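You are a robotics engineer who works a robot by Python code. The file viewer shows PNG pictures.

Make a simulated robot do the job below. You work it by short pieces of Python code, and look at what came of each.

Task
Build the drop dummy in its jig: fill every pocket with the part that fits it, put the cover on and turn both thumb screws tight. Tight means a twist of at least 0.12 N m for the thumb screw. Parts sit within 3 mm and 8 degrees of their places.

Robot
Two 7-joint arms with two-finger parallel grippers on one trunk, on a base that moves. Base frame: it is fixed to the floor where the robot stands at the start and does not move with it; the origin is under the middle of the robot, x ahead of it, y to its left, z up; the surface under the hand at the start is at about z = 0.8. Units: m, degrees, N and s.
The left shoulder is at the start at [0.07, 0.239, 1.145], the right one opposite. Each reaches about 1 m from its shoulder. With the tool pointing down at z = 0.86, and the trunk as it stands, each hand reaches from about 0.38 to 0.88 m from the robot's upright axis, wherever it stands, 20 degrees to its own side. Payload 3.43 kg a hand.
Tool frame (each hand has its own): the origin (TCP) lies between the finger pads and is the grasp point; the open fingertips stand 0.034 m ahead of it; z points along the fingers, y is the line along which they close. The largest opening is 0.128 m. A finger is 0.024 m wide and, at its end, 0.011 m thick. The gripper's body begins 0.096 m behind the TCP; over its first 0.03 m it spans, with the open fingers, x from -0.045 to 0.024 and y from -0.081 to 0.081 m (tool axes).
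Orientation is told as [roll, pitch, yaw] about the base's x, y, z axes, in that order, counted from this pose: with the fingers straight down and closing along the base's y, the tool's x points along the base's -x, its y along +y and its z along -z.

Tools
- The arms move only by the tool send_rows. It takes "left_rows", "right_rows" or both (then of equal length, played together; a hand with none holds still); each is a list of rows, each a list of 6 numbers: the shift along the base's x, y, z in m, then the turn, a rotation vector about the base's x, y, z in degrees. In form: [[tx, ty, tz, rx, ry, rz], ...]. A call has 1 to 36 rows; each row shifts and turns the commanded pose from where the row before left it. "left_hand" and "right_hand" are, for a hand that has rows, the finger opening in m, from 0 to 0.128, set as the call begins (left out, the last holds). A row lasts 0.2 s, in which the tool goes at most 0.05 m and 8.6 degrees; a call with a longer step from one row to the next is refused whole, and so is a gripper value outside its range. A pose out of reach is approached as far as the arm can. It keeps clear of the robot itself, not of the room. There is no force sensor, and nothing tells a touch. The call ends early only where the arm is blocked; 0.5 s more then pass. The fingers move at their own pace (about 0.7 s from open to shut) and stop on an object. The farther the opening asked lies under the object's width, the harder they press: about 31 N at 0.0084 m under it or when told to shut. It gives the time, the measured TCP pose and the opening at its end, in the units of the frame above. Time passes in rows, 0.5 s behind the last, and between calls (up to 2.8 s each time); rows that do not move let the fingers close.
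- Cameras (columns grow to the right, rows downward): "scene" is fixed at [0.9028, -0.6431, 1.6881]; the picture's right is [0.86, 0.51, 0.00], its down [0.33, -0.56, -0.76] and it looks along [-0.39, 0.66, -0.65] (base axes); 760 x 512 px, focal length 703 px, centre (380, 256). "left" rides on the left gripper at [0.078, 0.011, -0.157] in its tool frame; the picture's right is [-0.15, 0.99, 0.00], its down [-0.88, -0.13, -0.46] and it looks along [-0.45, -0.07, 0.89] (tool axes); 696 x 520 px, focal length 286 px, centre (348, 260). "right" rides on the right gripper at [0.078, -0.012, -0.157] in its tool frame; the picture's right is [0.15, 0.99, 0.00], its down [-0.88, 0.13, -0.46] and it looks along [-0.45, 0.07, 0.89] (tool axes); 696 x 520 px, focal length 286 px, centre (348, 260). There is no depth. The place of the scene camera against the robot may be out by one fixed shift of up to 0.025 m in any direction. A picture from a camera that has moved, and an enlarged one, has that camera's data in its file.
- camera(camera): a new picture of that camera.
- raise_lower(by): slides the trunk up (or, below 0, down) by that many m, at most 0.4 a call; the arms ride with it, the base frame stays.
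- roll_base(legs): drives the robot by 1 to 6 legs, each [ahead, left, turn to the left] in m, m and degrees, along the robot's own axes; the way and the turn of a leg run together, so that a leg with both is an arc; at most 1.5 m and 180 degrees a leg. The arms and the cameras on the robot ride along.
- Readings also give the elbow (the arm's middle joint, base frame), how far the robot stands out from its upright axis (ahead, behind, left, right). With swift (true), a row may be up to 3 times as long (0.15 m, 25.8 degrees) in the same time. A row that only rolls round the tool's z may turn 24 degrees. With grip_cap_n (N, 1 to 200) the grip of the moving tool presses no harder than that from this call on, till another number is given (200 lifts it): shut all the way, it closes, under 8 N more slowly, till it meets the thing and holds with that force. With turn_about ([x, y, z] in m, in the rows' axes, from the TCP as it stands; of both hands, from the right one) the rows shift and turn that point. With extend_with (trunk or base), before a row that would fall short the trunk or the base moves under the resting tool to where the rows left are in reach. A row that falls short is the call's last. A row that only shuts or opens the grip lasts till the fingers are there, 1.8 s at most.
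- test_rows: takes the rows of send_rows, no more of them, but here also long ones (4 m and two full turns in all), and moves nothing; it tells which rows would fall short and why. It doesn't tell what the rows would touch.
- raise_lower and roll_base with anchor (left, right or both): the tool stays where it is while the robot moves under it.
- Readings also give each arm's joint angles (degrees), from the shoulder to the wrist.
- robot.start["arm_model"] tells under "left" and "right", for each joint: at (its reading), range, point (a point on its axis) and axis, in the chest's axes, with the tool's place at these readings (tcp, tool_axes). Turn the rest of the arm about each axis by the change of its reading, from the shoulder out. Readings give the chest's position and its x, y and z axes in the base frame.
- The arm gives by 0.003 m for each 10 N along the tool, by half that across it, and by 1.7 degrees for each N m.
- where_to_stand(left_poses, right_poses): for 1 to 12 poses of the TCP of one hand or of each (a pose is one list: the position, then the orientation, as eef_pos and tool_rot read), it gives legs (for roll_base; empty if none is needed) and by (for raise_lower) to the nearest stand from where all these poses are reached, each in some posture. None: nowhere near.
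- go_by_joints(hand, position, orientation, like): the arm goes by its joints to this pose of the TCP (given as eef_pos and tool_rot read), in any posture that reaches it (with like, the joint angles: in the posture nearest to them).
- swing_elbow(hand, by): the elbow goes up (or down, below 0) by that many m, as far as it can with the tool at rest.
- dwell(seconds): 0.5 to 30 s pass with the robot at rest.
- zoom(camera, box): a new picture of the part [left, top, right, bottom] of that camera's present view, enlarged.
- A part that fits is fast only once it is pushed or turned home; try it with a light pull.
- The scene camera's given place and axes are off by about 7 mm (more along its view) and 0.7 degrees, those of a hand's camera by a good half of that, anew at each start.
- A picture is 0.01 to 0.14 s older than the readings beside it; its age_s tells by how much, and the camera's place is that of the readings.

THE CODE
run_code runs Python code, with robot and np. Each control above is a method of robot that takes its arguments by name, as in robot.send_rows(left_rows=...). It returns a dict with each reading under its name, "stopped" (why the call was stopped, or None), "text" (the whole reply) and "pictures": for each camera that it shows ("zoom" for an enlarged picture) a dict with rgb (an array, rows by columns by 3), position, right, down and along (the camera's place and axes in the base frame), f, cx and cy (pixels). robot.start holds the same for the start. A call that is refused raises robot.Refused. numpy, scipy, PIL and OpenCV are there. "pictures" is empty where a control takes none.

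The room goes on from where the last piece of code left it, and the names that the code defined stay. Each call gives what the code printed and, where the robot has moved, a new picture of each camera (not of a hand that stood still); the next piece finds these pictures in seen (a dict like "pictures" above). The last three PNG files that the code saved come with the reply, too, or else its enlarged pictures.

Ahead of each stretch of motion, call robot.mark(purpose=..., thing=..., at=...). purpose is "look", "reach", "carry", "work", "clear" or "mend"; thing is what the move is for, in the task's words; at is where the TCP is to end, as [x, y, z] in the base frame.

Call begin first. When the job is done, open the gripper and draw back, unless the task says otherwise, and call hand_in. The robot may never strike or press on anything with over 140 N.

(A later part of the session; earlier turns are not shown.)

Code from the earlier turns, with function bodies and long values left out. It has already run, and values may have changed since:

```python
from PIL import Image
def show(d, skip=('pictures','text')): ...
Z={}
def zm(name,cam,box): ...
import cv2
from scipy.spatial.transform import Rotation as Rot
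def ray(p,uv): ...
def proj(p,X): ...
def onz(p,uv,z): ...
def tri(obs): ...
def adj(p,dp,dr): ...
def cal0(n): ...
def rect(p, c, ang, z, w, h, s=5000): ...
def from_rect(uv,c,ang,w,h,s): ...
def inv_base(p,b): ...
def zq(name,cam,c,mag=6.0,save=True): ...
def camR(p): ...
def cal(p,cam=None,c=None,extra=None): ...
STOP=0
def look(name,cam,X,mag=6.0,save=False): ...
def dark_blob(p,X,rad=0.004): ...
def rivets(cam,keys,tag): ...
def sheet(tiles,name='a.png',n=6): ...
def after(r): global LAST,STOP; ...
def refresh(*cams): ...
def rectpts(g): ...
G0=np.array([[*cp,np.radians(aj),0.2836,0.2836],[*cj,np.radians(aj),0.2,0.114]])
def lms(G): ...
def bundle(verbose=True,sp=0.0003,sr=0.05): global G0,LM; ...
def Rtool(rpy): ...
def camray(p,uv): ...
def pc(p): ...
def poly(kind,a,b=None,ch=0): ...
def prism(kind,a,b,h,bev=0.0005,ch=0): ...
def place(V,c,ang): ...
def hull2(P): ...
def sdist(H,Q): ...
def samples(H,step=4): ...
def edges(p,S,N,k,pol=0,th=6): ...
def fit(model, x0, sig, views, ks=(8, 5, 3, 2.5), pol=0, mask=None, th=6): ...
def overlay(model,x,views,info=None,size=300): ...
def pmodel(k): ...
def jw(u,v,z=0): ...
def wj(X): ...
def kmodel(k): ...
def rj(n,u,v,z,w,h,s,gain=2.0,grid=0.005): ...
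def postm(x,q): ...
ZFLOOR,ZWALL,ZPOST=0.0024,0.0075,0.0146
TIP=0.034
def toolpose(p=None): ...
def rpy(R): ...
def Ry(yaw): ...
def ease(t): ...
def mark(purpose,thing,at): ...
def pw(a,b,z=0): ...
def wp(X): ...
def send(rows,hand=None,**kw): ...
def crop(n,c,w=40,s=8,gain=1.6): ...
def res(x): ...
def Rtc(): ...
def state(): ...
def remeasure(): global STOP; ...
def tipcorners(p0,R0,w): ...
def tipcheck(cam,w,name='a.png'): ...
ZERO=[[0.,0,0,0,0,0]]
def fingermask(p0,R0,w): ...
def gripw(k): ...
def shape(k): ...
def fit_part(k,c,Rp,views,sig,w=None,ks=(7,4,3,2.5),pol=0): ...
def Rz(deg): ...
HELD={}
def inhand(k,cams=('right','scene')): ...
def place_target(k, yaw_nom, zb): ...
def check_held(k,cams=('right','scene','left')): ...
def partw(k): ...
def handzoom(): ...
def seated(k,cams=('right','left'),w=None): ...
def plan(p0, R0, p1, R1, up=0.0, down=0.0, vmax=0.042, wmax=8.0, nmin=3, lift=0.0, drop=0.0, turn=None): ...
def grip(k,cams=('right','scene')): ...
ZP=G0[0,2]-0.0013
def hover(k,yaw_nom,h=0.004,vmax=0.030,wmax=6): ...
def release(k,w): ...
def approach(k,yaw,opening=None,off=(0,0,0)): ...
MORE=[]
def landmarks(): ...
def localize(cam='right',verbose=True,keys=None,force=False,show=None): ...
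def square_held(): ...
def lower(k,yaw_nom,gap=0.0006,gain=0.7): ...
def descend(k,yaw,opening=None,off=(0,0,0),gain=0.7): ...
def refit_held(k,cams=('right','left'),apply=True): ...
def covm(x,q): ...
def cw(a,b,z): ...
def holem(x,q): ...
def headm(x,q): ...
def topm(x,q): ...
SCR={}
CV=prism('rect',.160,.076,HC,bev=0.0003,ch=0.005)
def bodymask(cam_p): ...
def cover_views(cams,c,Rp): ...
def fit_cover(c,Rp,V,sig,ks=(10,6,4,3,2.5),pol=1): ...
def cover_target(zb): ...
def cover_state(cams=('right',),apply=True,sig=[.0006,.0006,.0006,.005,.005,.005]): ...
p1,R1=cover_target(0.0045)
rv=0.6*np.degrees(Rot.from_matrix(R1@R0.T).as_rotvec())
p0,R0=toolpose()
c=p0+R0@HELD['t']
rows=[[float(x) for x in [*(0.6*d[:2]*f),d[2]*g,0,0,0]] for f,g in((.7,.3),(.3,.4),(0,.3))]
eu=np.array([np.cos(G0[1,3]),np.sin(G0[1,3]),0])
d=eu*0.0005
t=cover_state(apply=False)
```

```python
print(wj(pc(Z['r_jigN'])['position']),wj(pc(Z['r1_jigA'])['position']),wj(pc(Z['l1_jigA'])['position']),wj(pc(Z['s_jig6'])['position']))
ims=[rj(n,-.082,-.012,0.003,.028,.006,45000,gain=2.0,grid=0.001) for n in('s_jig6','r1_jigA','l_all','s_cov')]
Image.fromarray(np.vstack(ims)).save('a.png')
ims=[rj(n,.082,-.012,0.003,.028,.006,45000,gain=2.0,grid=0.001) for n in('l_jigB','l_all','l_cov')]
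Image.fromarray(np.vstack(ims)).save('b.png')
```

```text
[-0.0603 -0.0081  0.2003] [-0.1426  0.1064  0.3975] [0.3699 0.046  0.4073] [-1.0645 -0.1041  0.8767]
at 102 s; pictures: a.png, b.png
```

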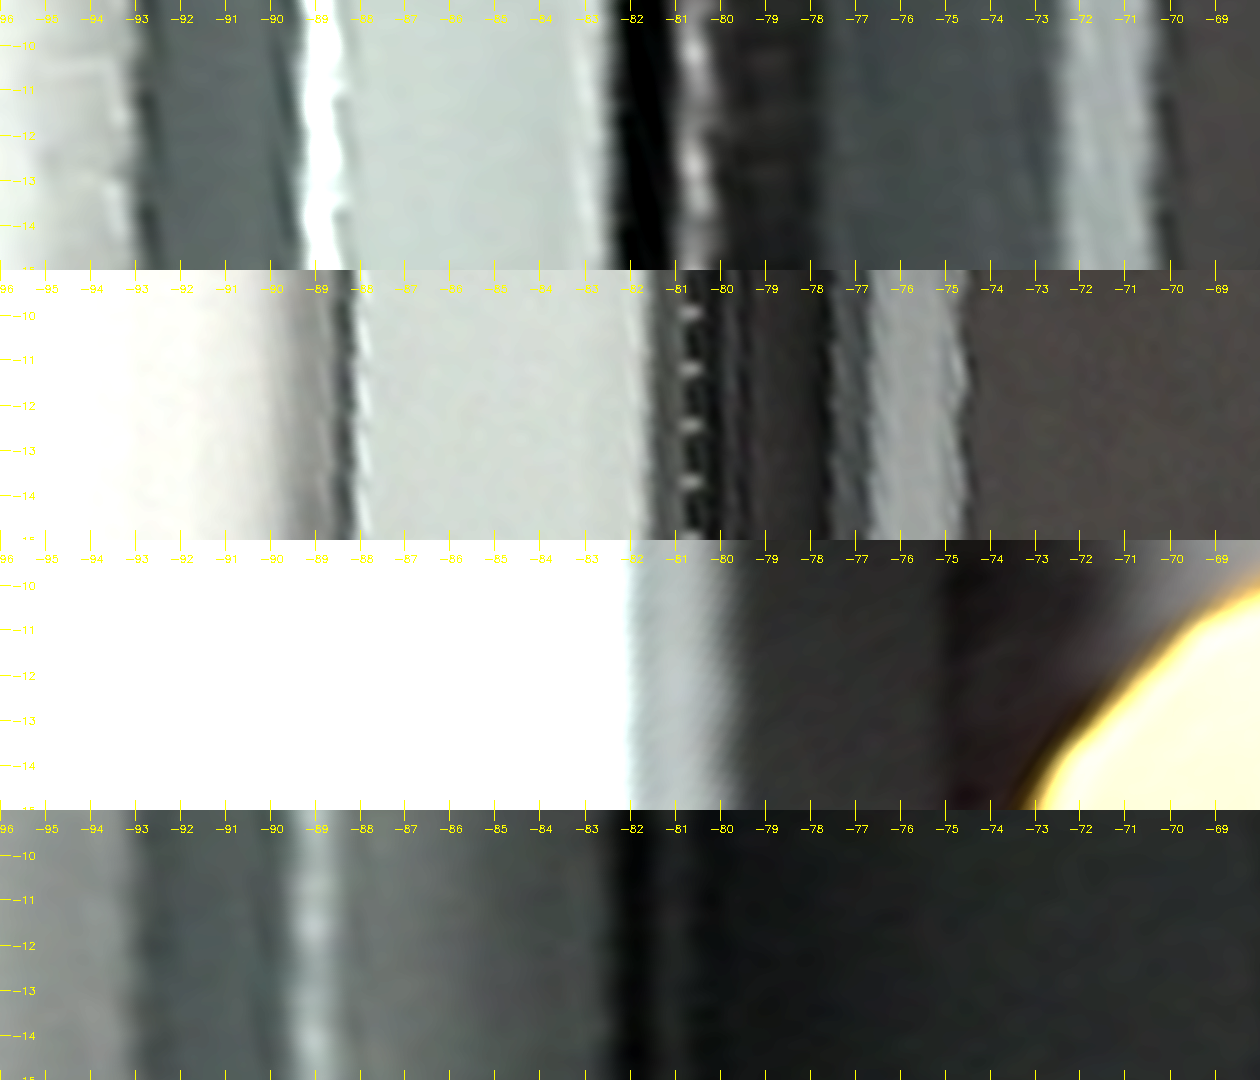

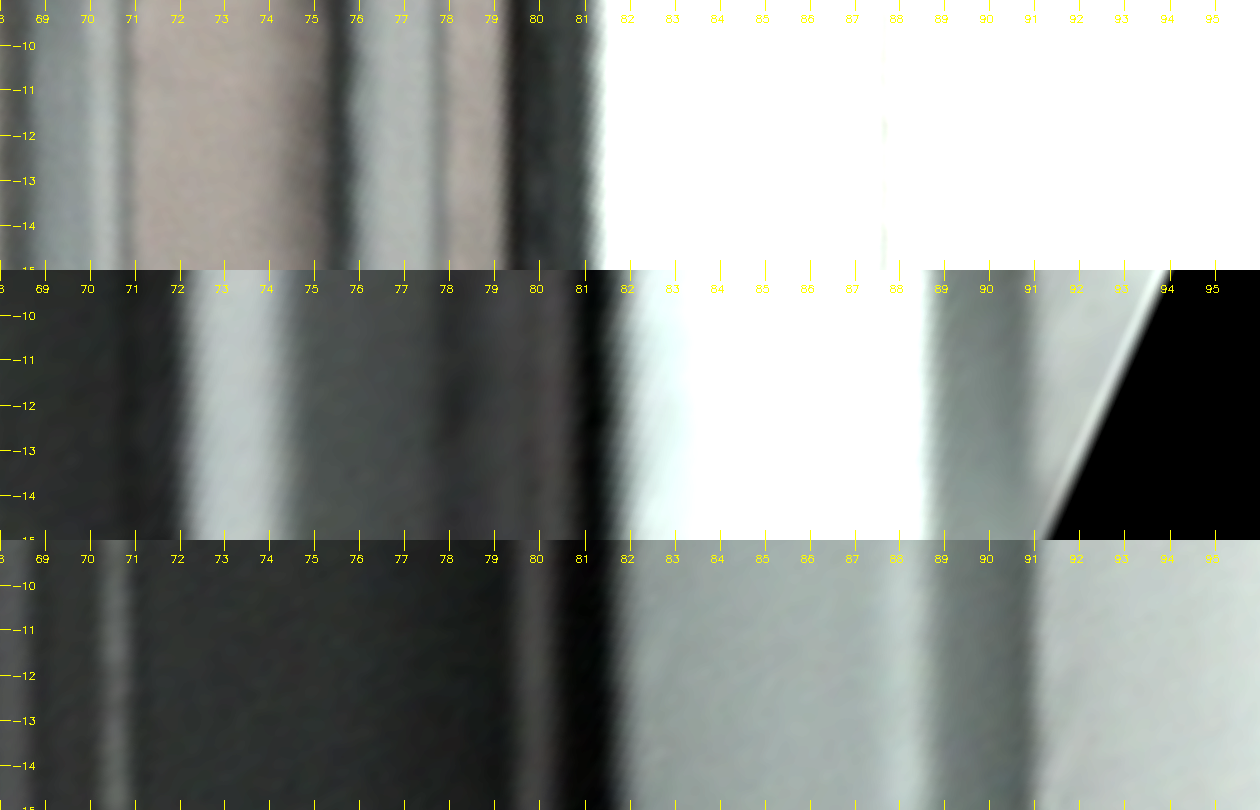

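```python
d=eu*0.0005
send([[float(d[0]),float(d[1]),0.0014,0,0,0],[0,0,0,0,0,0]]);localize();state();t=cover_state(apply=False);sheet(t,'a.png',2)
```

```text
{'t': 103.1, 'stopped': None, 'right_eef_pos': [0.4551, 0.3448, 0.8531], 'right_tool_rot': [-0.6, 0.0, -71.0], 'right_width': 0.0752, 'right_joint angles': [80.7, 15.0, -88.2, 102.0, -98.6, 91.2, -3.0]}
right rivets ['J1', 'J3'] max px 0.05 []  EX [ 0.7587 -0.401  -0.9595] [-0.0011 -0.0053  0.0196]
tool [0.4537 0.3441 0.8563] [ -0.6255  -0.0298 -70.8463]  reading-tool mm [ 1.3912  0.6751 -3.178 ]
refit [ 0.0333 -0.0785 -0.0261] [0.0647 0.0066 0.0068] 0.059337849861759384 970
cover in jig mm [ 0.0122 -0.0456  3.044 ] rot (u,v,z) deg [ 0.4318  0.1414 -0.0204]
at 103 s; pictures: scene, a.png
```

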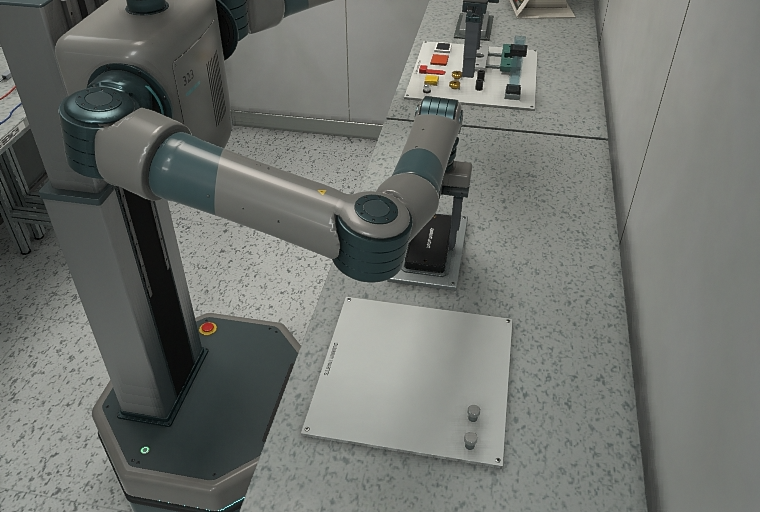

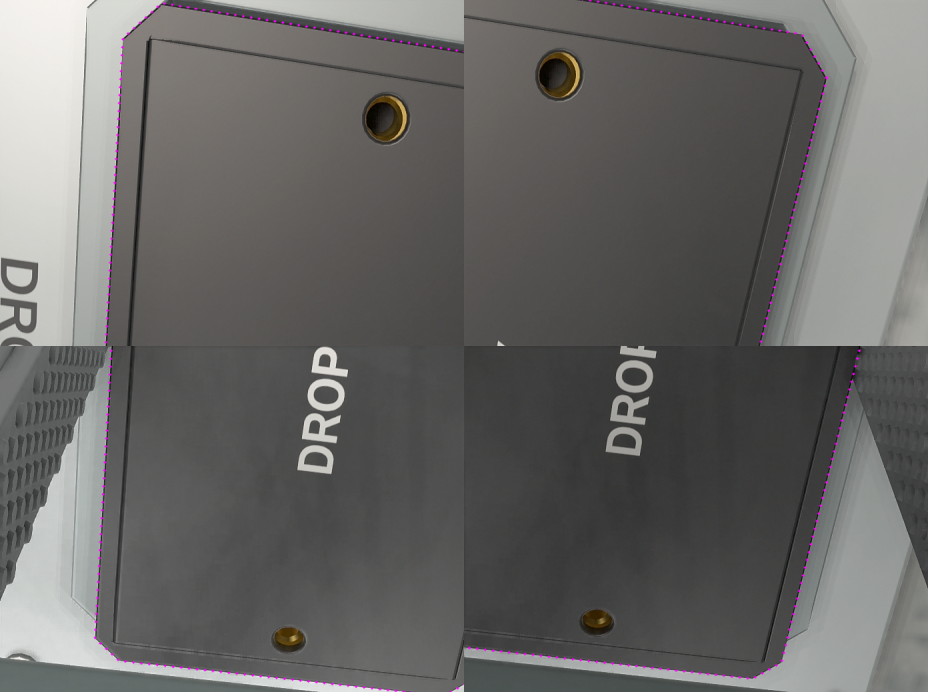

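```python
p0,R0=toolpose();mark('clear','cover',p0)
send(ZERO,hand=0.088);localize();localize('left',verbose=False);state()
c=jw(0,0,0.0026);Rp=Rz(np.degrees(G0[1,3]))
V=cover_views(('right',),c,Rp);c2,R2,x,info,t=fit_cover(c,Rp,V,[.0006,.0006,.0006,.005,.005,.005],ks=(6,4,3,2.5))
print('cover in jig mm',wj(c2)*1000,'rot',Rot.from_matrix(Rp.T@R2).as_rotvec(degrees=True),info['med']);sheet(t,'a.png',2)
COVJ=(c2,R2)
```

```text
{'t': 103.6, 'stopped': None, 'right_eef_pos': [0.454, 0.3456, 0.8538], 'right_tool_rot': [0.0, 0.0, -70.9], 'right_width': 0.0885, 'right_joint angles': [80.7, 15.0, -88.3, 102.3, -99.1, 91.2, -2.7]}
right rivets ['J1', 'J3'] max px 0.03 []  EX [ 0.3599 -0.2133  0.4694] [ 0.     -0.0031  0.0129]
tool [0.4532 0.3448 0.8569] [ -0.1901  -0.0261 -70.8443]  reading-tool mm [ 0.7983  0.7973 -3.0782]
cover in jig mm [0.12   0.1089 2.6598] rot [ 0.0104  0.029  -0.0253] 0.0679303192291476
at 104 s; pictures: scene, right, a.png
```

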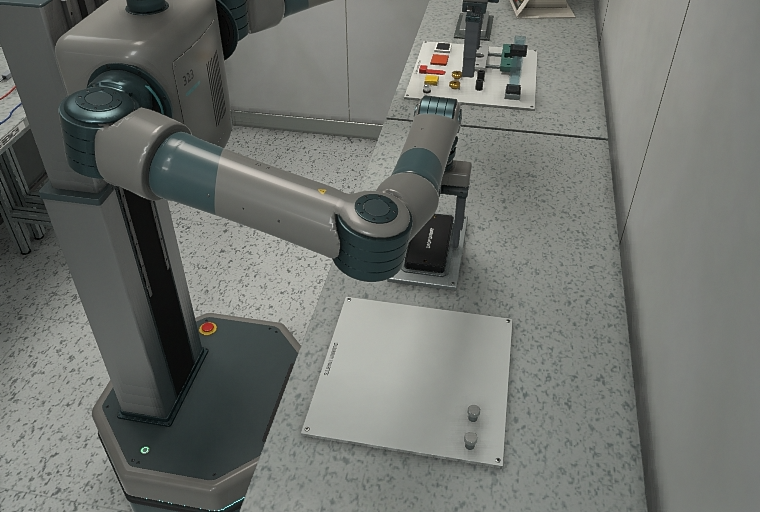

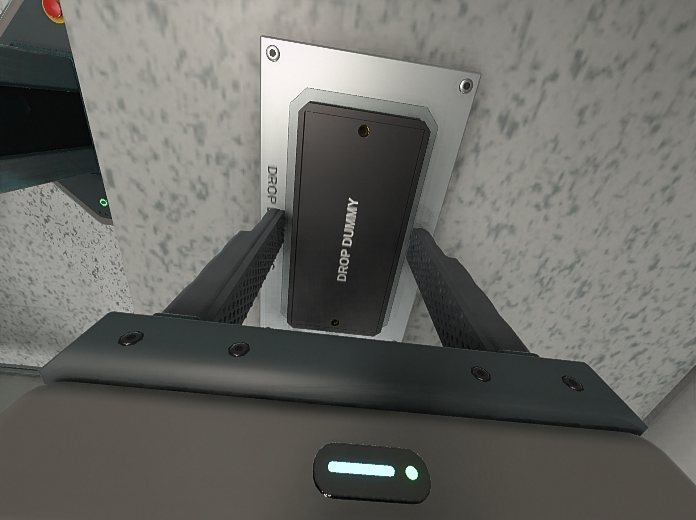

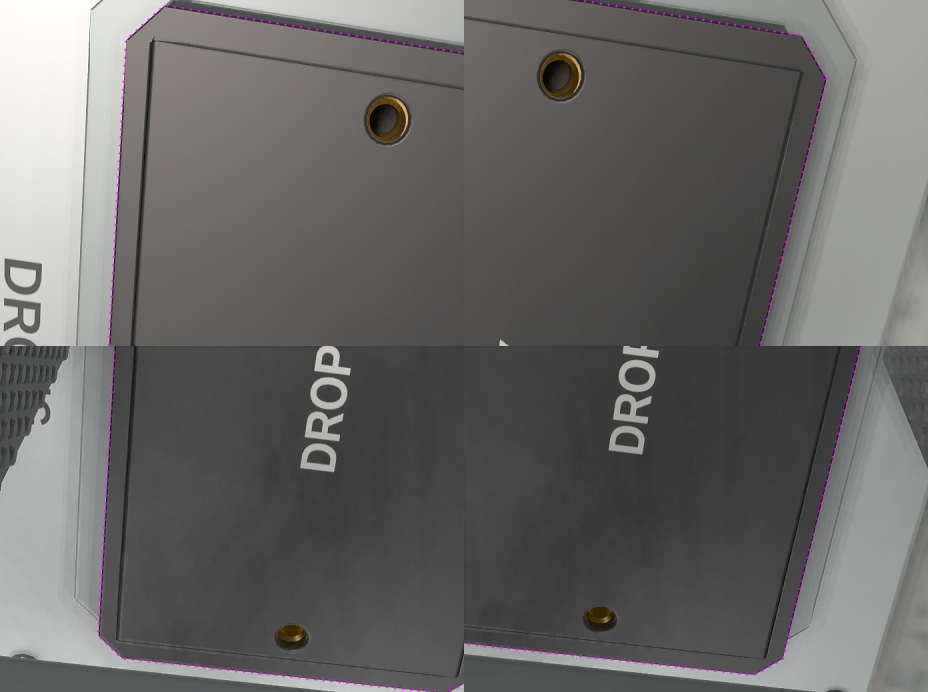

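```python
POSTS=False
HH=0.008;ZH=0.0134
HEAD=prism('round',.0189,None,HH,bev=0.0004)
def head_lm(k):
    V=place(HEAD,np.r_[SCR[k][:2],ZP+ZH],0)
    return (k,np.r_[SCR[k][:2],ZP+ZH+.004],(lambda q,V=V:[hull2(proj(q,V))]),0)
# refit both heads with the height fixed
for k in('s1','s2'):
    V=[Z[n] for n in(['s_rec6','r_screws','r_s1near'] if k=='s1' else ['s_rec6','r_screws','r1_s2'])]
    def m(x,q): return [[hull2(proj(q,place(HEAD,x[:3],0)))]]
    x,info=fit(m,[*SCR[k][:2],ZP+ZH],[.001]*3,V,ks=(4,3,2.5),pol=0,th=8);print(k,x,(x[2]-ZP)*1000,info['med']);SCR[k][:3]=x
p0,R0=toolpose();sc=np.r_[SCR['s1'][:2],ZP+ZH];YP=25.
p1=sc+[0,0,HH+0.018+TIP]
rows=plan(p0,R0,p1,Ry(YP),up=0.04,down=0.045,lift=0.018,drop=0.003)
t=robot.test_rows(right_rows=rows)['text'];print(t,len(rows))
if 'every row' in t:
    mark('reach','first thumb screw',sc+[0,0,HH-0.007+TIP])
    send(rows);MORE[:]=[head_lm('s1'),head_lm('s2')];localize(force=True,show='b.png');p,R=state();print('err',(p-p1)*1000);print(LAST['text'])
```

```text
s1 [0.6972 0.0095 0.824 ] 13.07724245208286 0.46648007053282226
s2 [ 0.7137 -0.0378  0.8242] 13.290547819855835 0.2954573636432079
every row is in reach 15
{'t': 108.0, 'stopped': None, 'right_eef_pos': [0.6985, 0.0103, 0.8803], 'right_tool_rot': [0.3, 0.3, 24.6], 'right_width': 0.0885, 'right_joint angles': [83.2, 50.8, -84.3, 86.7, -94.2, 90.1, -149.5]}
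right rivets ['C'] max px 0.19 ['s1', 's2'] edge med 0.68 EX [-1.3162 -0.5526 -0.1567] [ 0.0051  0.0009 -0.0757]
tool [0.6976 0.0093 0.8841] [ 0.0318  0.1935 24.6445]  reading-tool mm [ 0.9189  1.0115 -3.7987]
err [ 0.3527 -0.2365 -0.221 ]
t: 108.0
left_eef_pos: [0.3662, 0.6865, 1.0673]
left_tool_rot: [-0.1, 0.1, 19.4]
left_width: 0.1279
left_joint angles: [88.1, 54.9, -62.6, 102.5, -85.2, 115.4, -131.6]
left_elbow: [0.0826, 0.8029, 1.1573]
right_eef_pos: [0.6985, 0.0103, 0.8803]
right_tool_rot: [0.3, 0.3, 24.6]
right_width: 0.0885
right_joint angles: [83.2, 50.8, -84.3, 86.7, -94.2, 90.1, -149.5]
right_elbow: [0.478, -0.2501, 1.1217]
right joints allow a turn about the tool's z of: [320.0, -20.0]
trunk travel left (down, up): [-0.629, 0.311]
robot x, y, heading: [-0.0509, 0.1515, 19.2]
stands out: [0.716, 0.299, 0.658, 0.626]
chest position: [-0.0454, 0.1511, 1.1535]
chest axes: [[0.9436, 0.3312, -0.0042], [-0.3312, 0.9436, -0.0001], [0.0039, 0.0014, 1.0]]
at 108 s; pictures: scene, right, b.png
```

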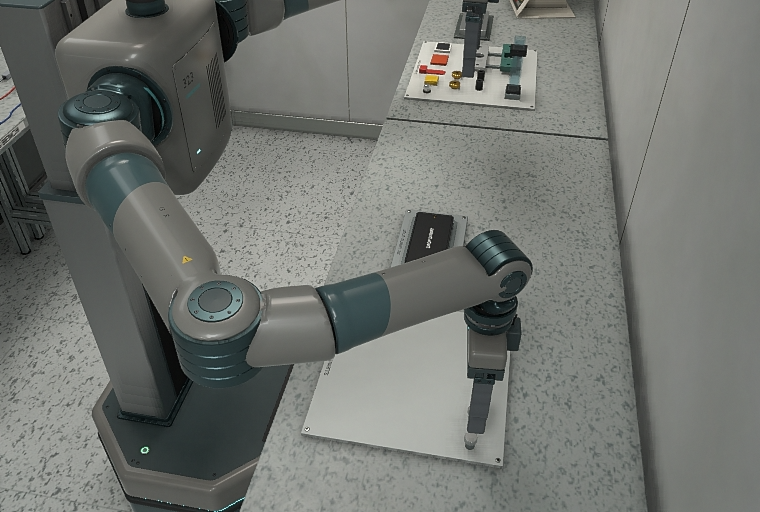

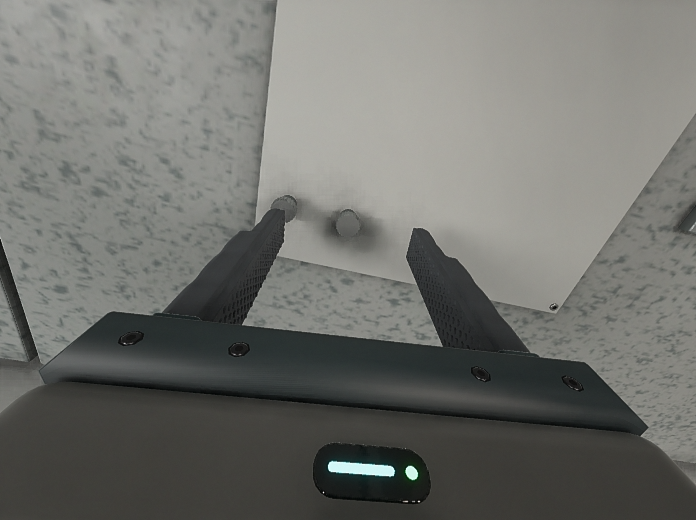

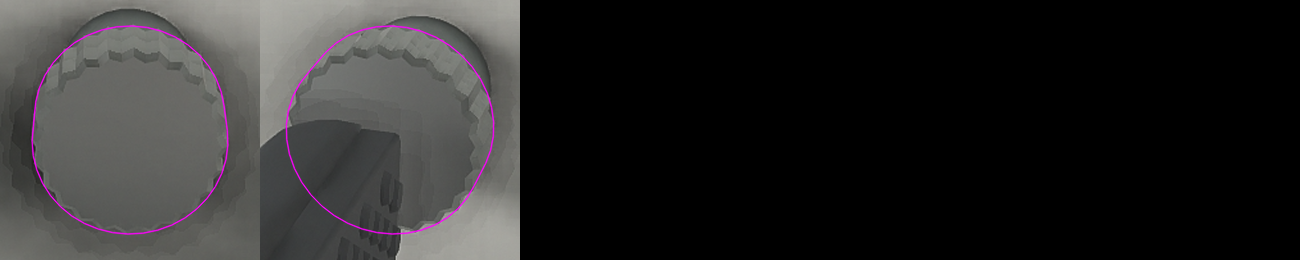

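```python
ZH=0.0133
p0,R0=toolpose();p1=np.r_[SCR['s1'][:2],ZP+ZH+0.0011+TIP];d=p1-p0;rv=0.7*np.degrees(Rot.from_matrix(Ry(YP)@R0.T).as_rotvec())
rows=[[float(x) for x in [*(0.7*d[:2]*f),d[2]*g,*(rv*f)]] for f,g in((.3,.03),(.3,.07),(.2,.15),(.2,.25),(0,.25),(0,.17),(0,.08))]
send(rows,hand=0.030);MORE[:]=[head_lm('s1'),head_lm('s2')];localize(force=True,show='b.png');p,R=state();print('err',(p-p1)*1000)
tip=p+R[:,2]*TIP;Z['tmp']=look('tmp','scene',tip);im=cv2.resize(Z['tmp']['rgb'][136:376,260:500],None,fx=3,fy=3,interpolation=cv2.INTER_CUBIC)
C=np.array([p+R@[sx*0.0117,-(0.015+y),TIP] for sx in(1,-1) for y in(0.0006,0.011)])
for a in proj(pc(Z['tmp']),C): cv2.drawMarker(im,tuple(int(v) for v in (a-[260,136])*3),(255,0,0),0,8,1)
Image.fromarray(im).save('a.png')
```

```text
{'t': 109.8, 'stopped': None, 'right_eef_pos': [0.699, 0.0126, 0.8551], 'right_tool_rot': [0.2, 0.4, 25.0], 'right_width': 0.0303, 'right_joint angles': [81.1, 50.5, -84.8, 86.2, -95.4, 88.0, -150.0]}
right rivets ['C', 'D'] max px 0.30 ['s1', 's2'] edge med 0.67 EX [-0.1706  0.2908  0.8632] [ 0.0155  0.0102 -0.0467]
tool [0.6974 0.01   0.8598] [ 0.039   0.4199 24.998 ]  reading-tool mm [ 1.5892  2.6049 -4.7177]
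err [0.1824 0.4701 0.498 ]
at 110 s; pictures: scene, right, b.png, a.png
```

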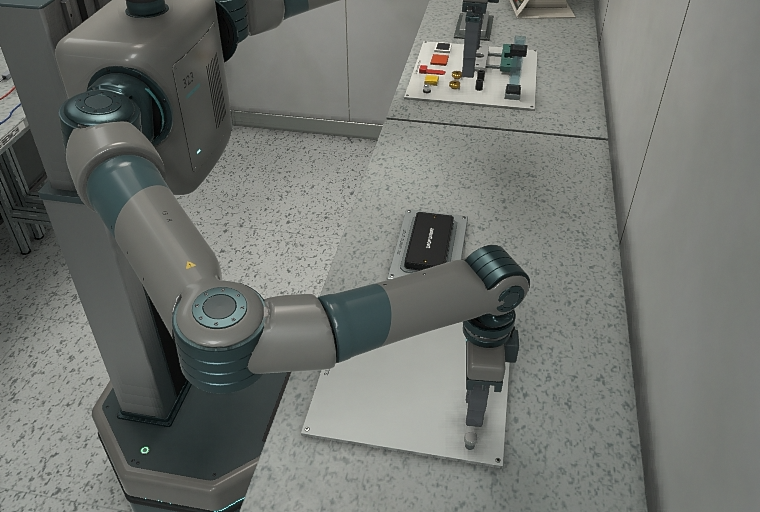

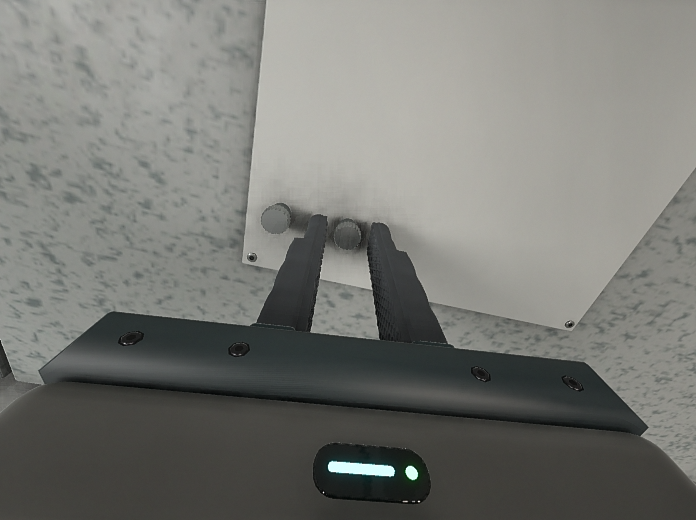

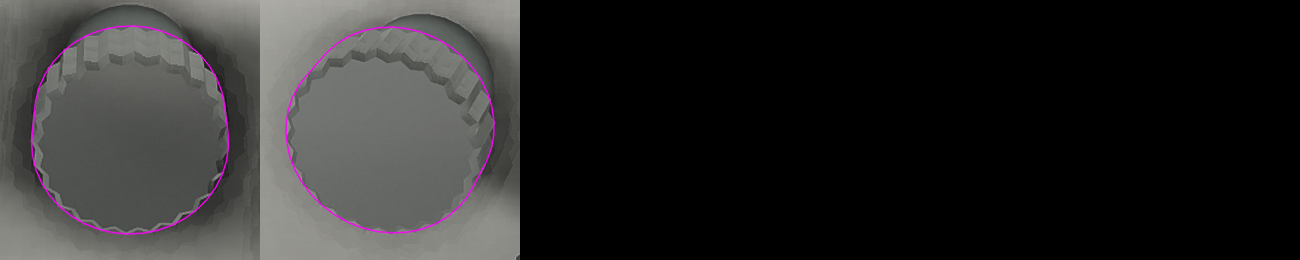

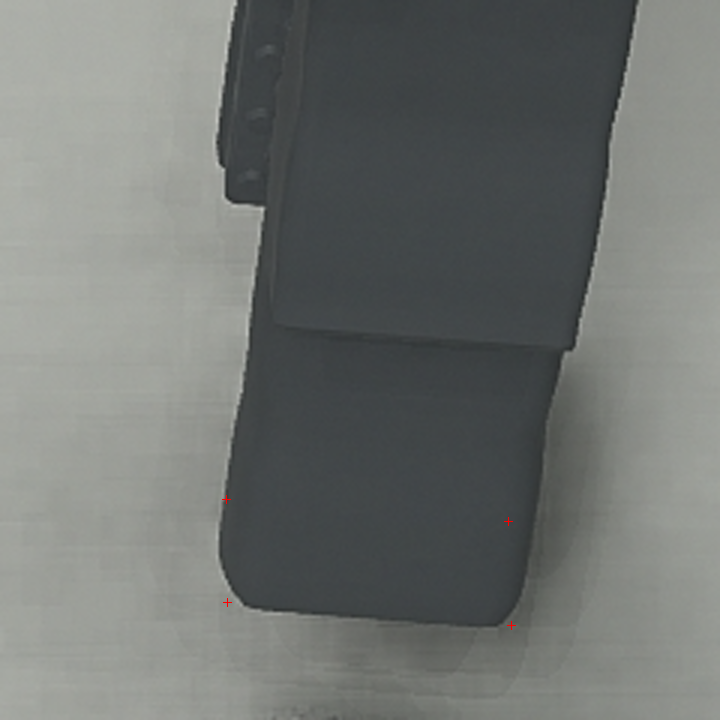

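```python
send([[0,-0.0002,-0.0006,0,0,0]])
send(ZERO,hand=0.012);MORE[:]=[head_lm('s2')];localize();p0,R0=state();MORE[:]=[]
def fit_head(c,Rp,V,sig,ks=(6,4,3,2.5)):
    p0,R0=toolpose();fm=fingermask(p0,R0,LAST['right_width'])
    def m(x,q): return [[hull2(proj(q,HEAD@(Rot.from_rotvec(x[3:6]).as_matrix()@Rp).T+c+x[:3]))]]
    x,info=fit(m,np.zeros(6),sig,V,ks=ks,pol=0,th=6,mask=fm)
    return c+x[:3],Rot.from_rotvec(x[3:6]).as_matrix()@Rp,x,info,overlay(m,x,V,size=420)
c=np.r_[SCR['s1'][:2],ZP+ZH]
V=[look(f'r{STOP}_head','right',c+[0,0,.004])]
c2,R2,x,info,t=fit_head(c,np.eye(3),V,[.001,.001,1e-5,1e-5,1e-5,1e-5]);HELD.update(k='s1',t=R0.T@(c2-p0),R=R0.T@R2)
print(x[:3]*1000,info['med'],'in tool',HELD['t']*1000);sheet(t,'a.png',1);KN0=handzoom();Image.fromarray(KN0).save('b.png')
```

```text
{'t': 110.1, 'stopped': None, 'right_eef_pos': [0.6989, 0.0127, 0.8549], 'right_tool_rot': [0.2, 0.4, 25.0], 'right_width': 0.0303, 'right_joint angles': [81.1, 50.4, -84.8, 86.2, -95.4, 87.9, -150.0]}
{'t': 111.0, 'stopped': None, 'right_eef_pos': [0.6987, 0.0126, 0.8547], 'right_tool_rot': [-0.3, 0.0, 25.1], 'right_width': 0.0177, 'right_joint angles': [81.1, 50.6, -84.9, 86.8, -95.9, 87.8, -149.6]}
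right rivets ['C', 'D'] max px 0.10 []  EX [0.5288 0.1536 1.07  ] [ 0.0289  0.0051 -0.0497]
tool [0.697  0.0101 0.8588] [-0.2836 -0.029  24.9885]  reading-tool mm [ 1.7391  2.5241 -4.0655]
[-0.0371  0.3554 -0.0002] 0.8914903231770563 in tool [-0.1086 -0.1036 34.547 ]
at 111 s; pictures: scene, right, a.png, b.png
```

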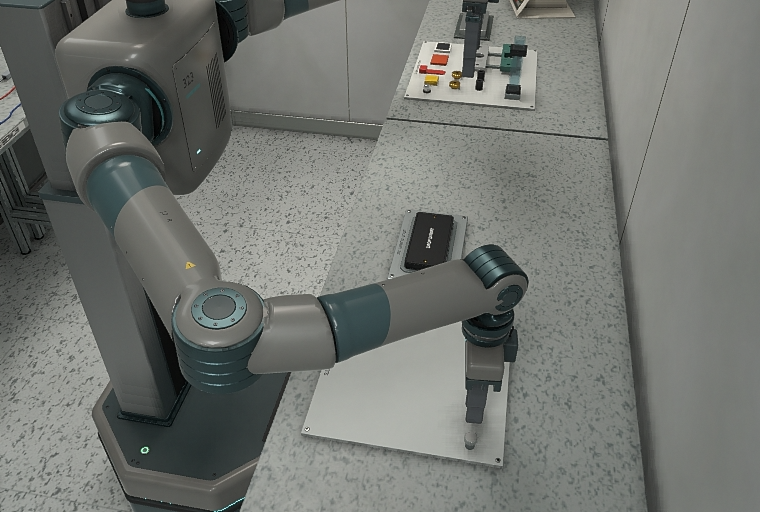

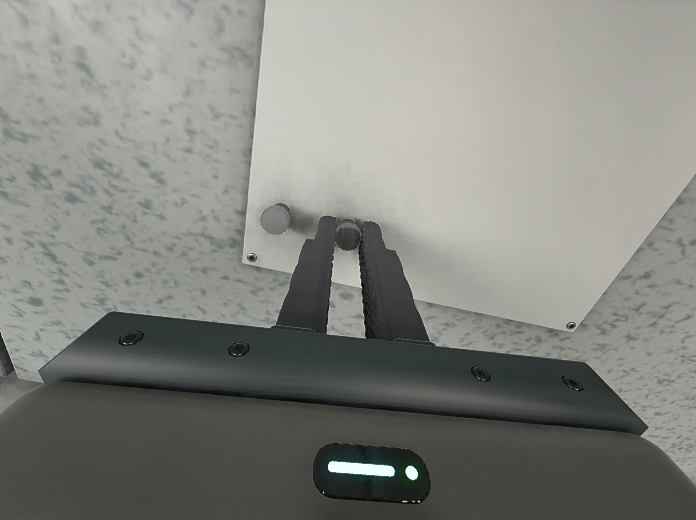

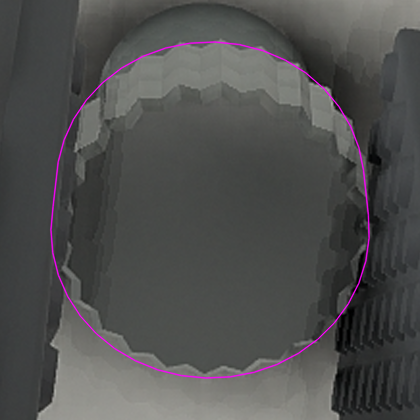

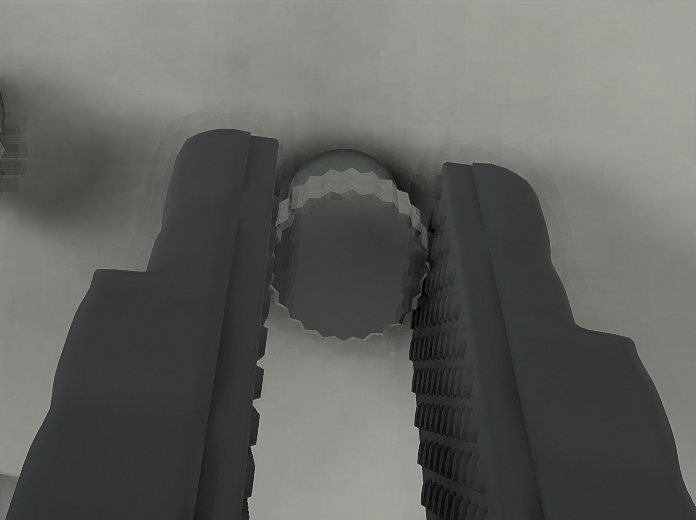

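```python
ZC=0.0176
def screw_target(u,zh,yaw):
    R=Ry(yaw);return jw(u,0,zh)-R@HELD['t'],R
p0,R0=toolpose();p1,R1=screw_target(0.07,ZC+0.0165,85.)
rows=plan(p0,R0,p1,R1,up=0.025,down=0.03,lift=0.02,drop=0.004,vmax=0.03,wmax=6)
t=robot.test_rows(right_rows=rows)['text'];print(t,len(rows))
if 'every row' in t:
    mark('carry','first thumb screw',screw_target(0.07,ZC+0.003,85.)[0])
    send(rows);localize();localize('left',verbose=False);p0,R0=state();print('err',(p0-p1)*1000)
    c=p0+R0@HELD['t'];print('head in jig',wj(c)*1000)
    def screw_views(c,cams=('right','scene','left'),L=0.0,w=0.05,size=460):
        p0,R0=toolpose();Rp=R0@HELD['R'];tiles=[];V=[]
        for cam in cams:
            p=look(f'{cam[0]}{STOP}_scr',cam,c);V.append(p);q=pc(p);cc=proj(q,c-[0,0,.003]);s=size/(w*q['f']/((c-q['position'])@q['along']))
            M=np.array([[s,0,size/2-s*(cc[0]-.5)-.5],[0,s,size/2-s*(cc[1]-.5)-.5]]);t=cv2.warpAffine(p['rgb'],M,(size,size),flags=cv2.INTER_CUBIC);t=(255*(t/255.)**0.7).astype(np.uint8)
            Hs=[hull2(proj(q,HEAD@Rp.T+c))]
            if L: Hs.append(hull2(proj(q,(prism('round',.0044,None,L,bev=0.0003)-[0,0,L])@Rp.T+c)))
            for H in Hs:
                S,_=samples(H,9/s)
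                for a in S: cv2.circle(t,tuple(int(v) for v in np.round(((a-cc)*s+size/2-.5)*16)),10,(255,0,255),-1,cv2.LINE_AA,4)
            tiles.append(t)
        return tiles,V
    t,V=screw_views(c);sheet(t,'a.png',3)
```

```text
every row is in reach 20
{'t': 116.2, 'stopped': None, 'right_eef_pos': [0.4332, 0.4089, 0.8789], 'right_tool_rot': [0.1, -0.1, 84.9], 'right_width': 0.0177, 'right_joint angles': [84.7, 6.2, -87.3, 95.4, -95.2, 92.4, -156.6]}
right rivets ['J1'] max px 0.00 []  EX [-0.3841  0.2213  0.208 ] [0.0013 0.0019 0.0004]
tool [0.4314 0.408  0.8831] [ 0.158  -0.1253 84.9619]  reading-tool mm [ 1.7528  0.9471 -4.2185]
err [ 0.9335 -0.8339  0.2496]
head in jig [69.0129 -0.5506 34.3498]
at 116 s; pictures: scene, right, a.png
```

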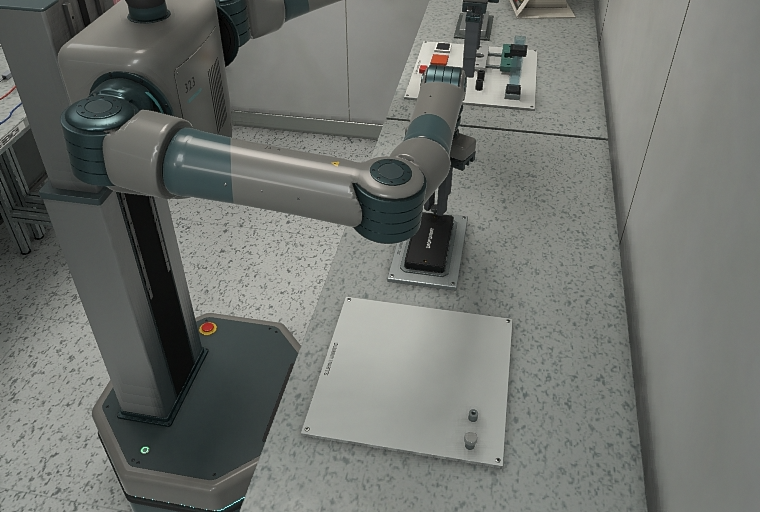

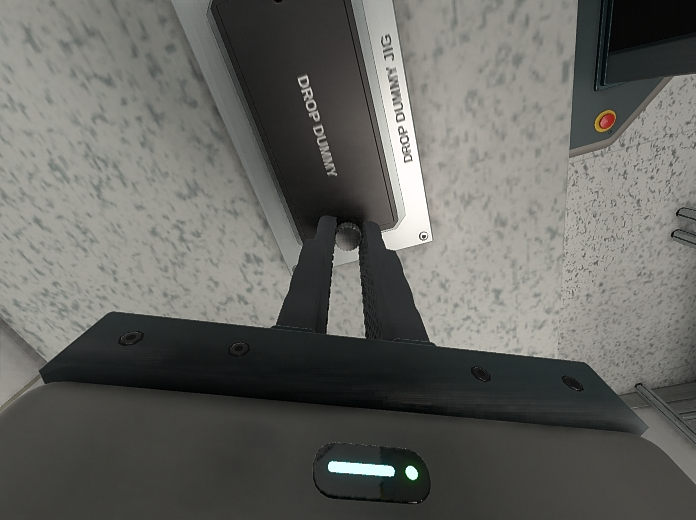

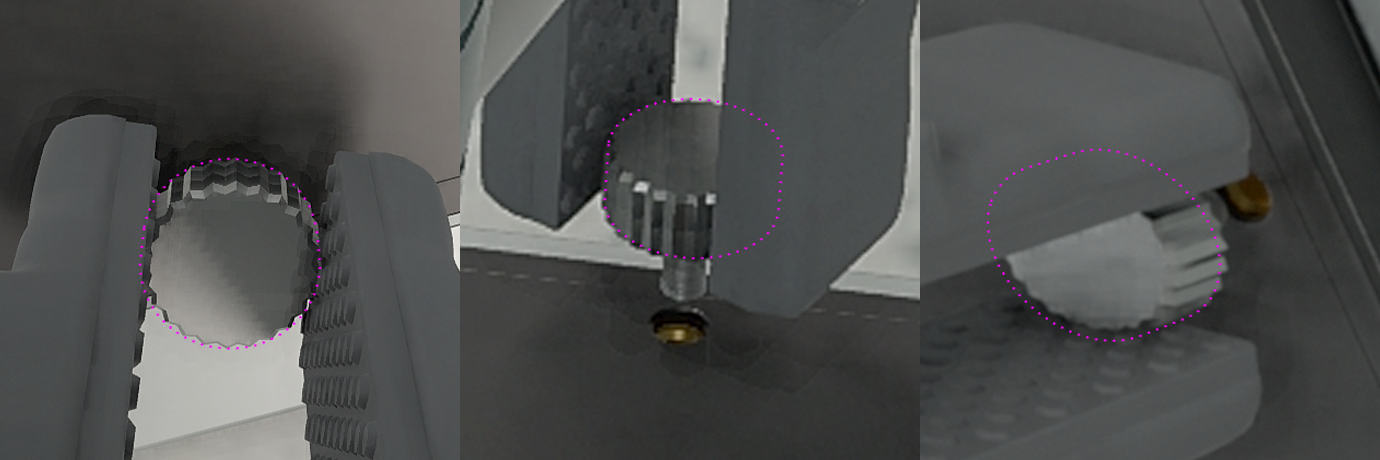

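```python
CVJ=CV@COVJ[1].T+COVJ[0]
def cov_lms(pts): return [('cov',jw(a,b,.0176),(lambda q:[hull2(proj(q,CVJ))]),1) for a,b in pts]
MORE[:]=cov_lms(((.07,.03),(.07,-.03),(.02,.035),(.02,-.035),(-.02,.035),(-.02,-.035),(-.07,.03),(-.07,-.03)))
localize(force=True,show='b.png');p0,R0=state();c=p0+R0@HELD['t'];print('head in jig',wj(c)*1000)
def shank_tiles(c,L,D=0.005,cams=('scene','left'),w=0.03,size=600,Rp=None,tipoff=np.zeros(3)):
    p0,R0=toolpose();Rp=R0@HELD['R'] if Rp is None else Rp;tiles=[]
    for cam in cams:
        p=look(f'{cam[0]}{STOP}_scr',cam,c);q=pc(p);cc=proj(q,c-[0,0,.009]);s=size/(w*q['f']/((c-q['position'])@q['along']))
        M=np.array([[s,0,size/2-s*(cc[0]-.5)-.5],[0,s,size/2-s*(cc[1]-.5)-.5]]);t=cv2.warpAffine(p['rgb'],M,(size,size),flags=cv2.INTER_CUBIC);t=(255*(t/255.)**0.6).astype(np.uint8)
        tt=np.linspace(0,2*np.pi,30);u=0.07*np.sign(wj(c)[0])
        Hs=[hull2(proj(q,HEAD@Rp.T+c)),hull2(proj(q,(prism('round',D,None,L,bev=0.0004)-[0,0,L])@Rp.T+c+tipoff)),hull2(proj(q,jw(u,0,ZC)+0.0035*np.c_[np.cos(tt),np.sin(tt),0*tt]))]
        for H in Hs:
            S,_=samples(H,10/s)
            for a in S: cv2.circle(t,tuple(int(v) for v in np.round(((a-cc)*s+size/2-.5)*16)),12,(255,0,255),-1,cv2.LINE_AA,4)
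        tiles.append(t)
    return tiles
sheet(shank_tiles(c,0.012),'a.png',2)
```

```text
right rivets ['J1'] max px 0.71 ['cov', 'cov', 'cov', 'cov', 'cov', 'cov', 'cov'] edge med 0.27 EX [-0.5741  0.7722 -0.8062] [-0.024   0.0047  0.0204]
tool [0.4312 0.4084 0.8821] [ 0.1586 -0.0998 84.982 ]  reading-tool mm [ 1.9768  0.4663 -3.171 ]
head in jig [69.5269 -0.491  33.3021]
at 116 s; pictures: b.png, a.png
```

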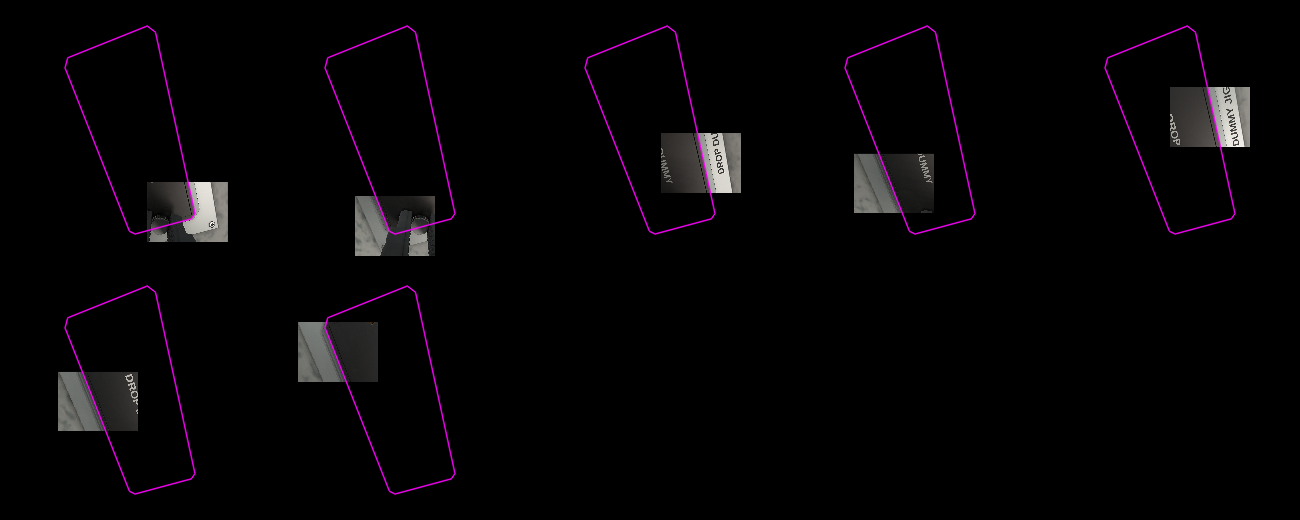

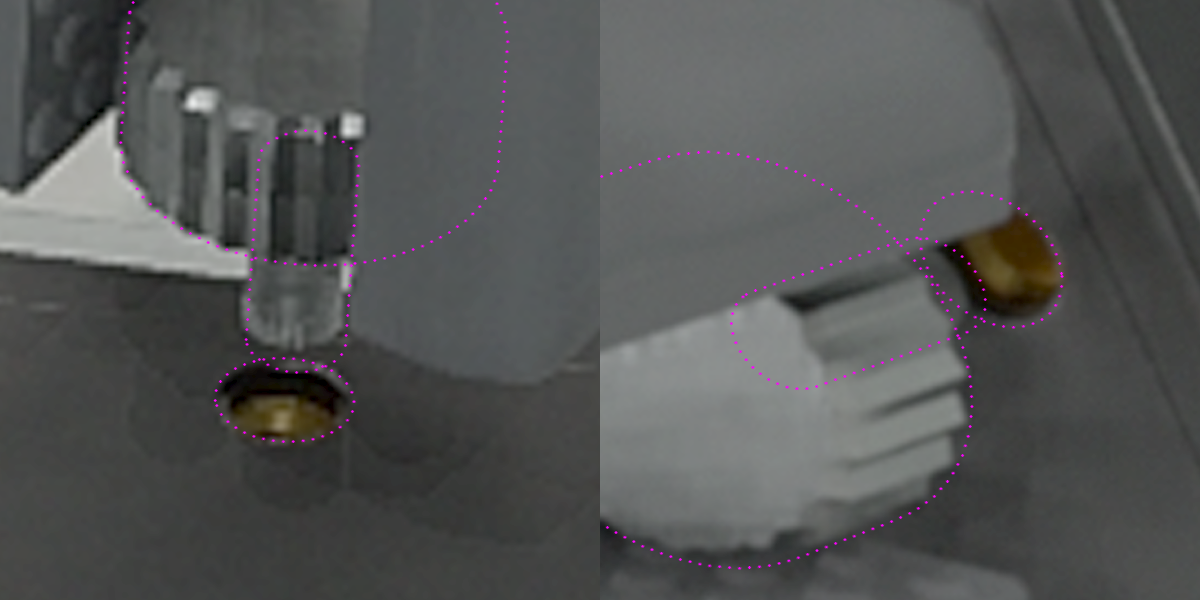

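```python
def screw_state(u,L=0.011,tiles=True):
    localize(force=True);p0,R0=state();c=p0+R0@HELD['t'];j=wj(c)
    print('head in jig',j*1000,'gap over cover %.2f'%((j[2]-ZC)*1000))
    if tiles:
        localize('left',verbose=False);t,V=screw_views(c,w=0.04);sheet(t,'a.png',3)
    return c
p0,R0=toolpose();p1,R1=screw_target(0.07,0.0235,85.);d=p1-p0;print(d*1000)
CMDZ=0.0235
rows=[[float(x) for x in [*(0.75*d[:2]*f),d[2]*g,0,0,0]] for f,g in((.7,.08),(.3,.17),(0,.2),(0,.2),(0,.2),(0,.15))]
send(rows);c=screw_state(0.07)
```

```text
[-0.7095  0.3531 -9.8021]
{'t': 117.7, 'stopped': None, 'right_eef_pos': [0.432, 0.4089, 0.8701], 'right_tool_rot': [0.2, 0.0, 85.0], 'right_width': 0.0177, 'right_joint angles': [84.0, 6.2, -87.9, 95.4, -95.9, 91.8, -156.6]}
right rivets ['J1'] max px 1.68 ['cov', 'cov', 'cov', 'cov', 'cov', 'cov'] edge med 0.19 EX [-1.1336 -0.3757  0.6627] [-0.0137  0.0038  0.0454]
tool [0.4301 0.4083 0.8736] [ 0.0769 -0.0876 84.9797]  reading-tool mm [ 1.9188  0.5651 -3.5065]
head in jig [69.7832  0.5777 24.8378] gap over cover 7.24
at 118 s; pictures: scene, right, a.png
```

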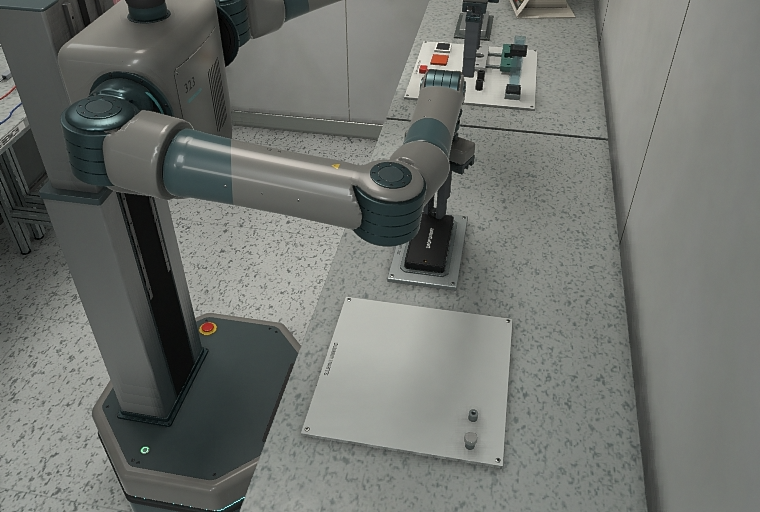

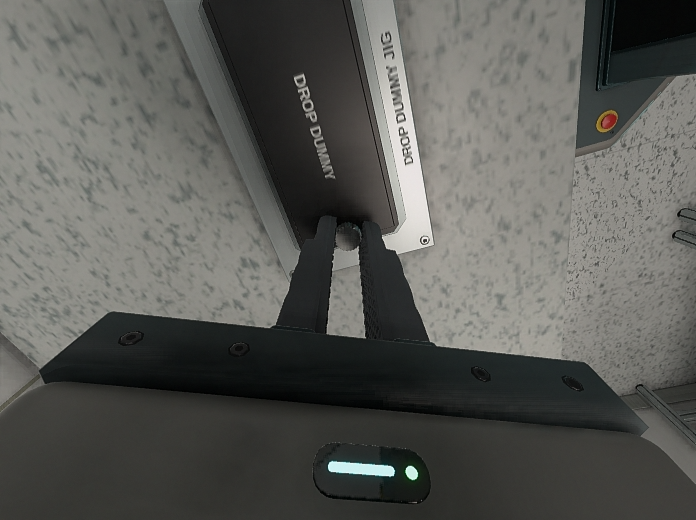

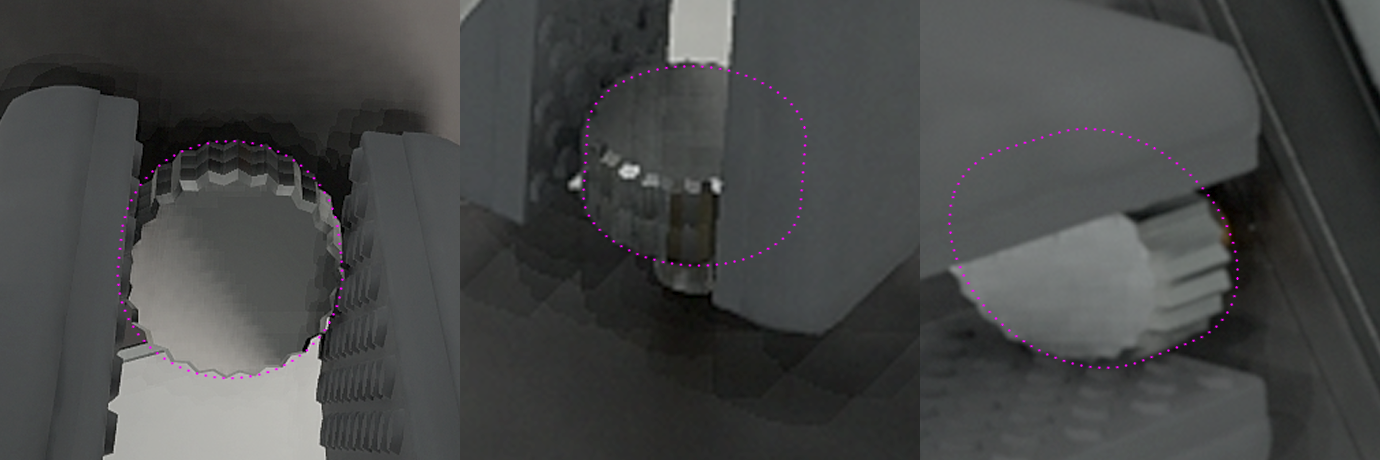

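```python
d=(jw(0.07,0,0)-c)*0.8
mark('work','first thumb screw',screw_target(0.07,ZC,85.)[0])
send([[float(d[0]),float(d[1]),-0.0005,0,0,0],[0,0,-0.001,0,0,0],[0,0,-0.001,0,0,0]]);CMDZ-=0.0025;c=screw_state(0.07)
```

```text
{'t': 118.7, 'stopped': None, 'right_eef_pos': [0.4309, 0.41, 0.8658], 'right_tool_rot': [0.0, 0.0, 85.0], 'right_width': 0.0177, 'right_joint angles': [83.8, 6.1, -88.1, 95.2, -96.2, 91.7, -156.7]}
right rivets ['J1'] max px 1.10 ['cov', 'cov', 'cov', 'cov', 'cov', 'cov'] edge med 0.23 EX [-1.4084 -0.15   -0.1592] [-0.0119  0.0086 -0.0802]
tool [0.4304 0.4085 0.8698] [ 0.0254 -0.0763 84.9798]  reading-tool mm [ 0.4661  1.4798 -3.9592]
head in jig [69.8228  0.1582 20.9904] gap over cover 3.39
at 119 s; pictures: scene, right, a.png
```

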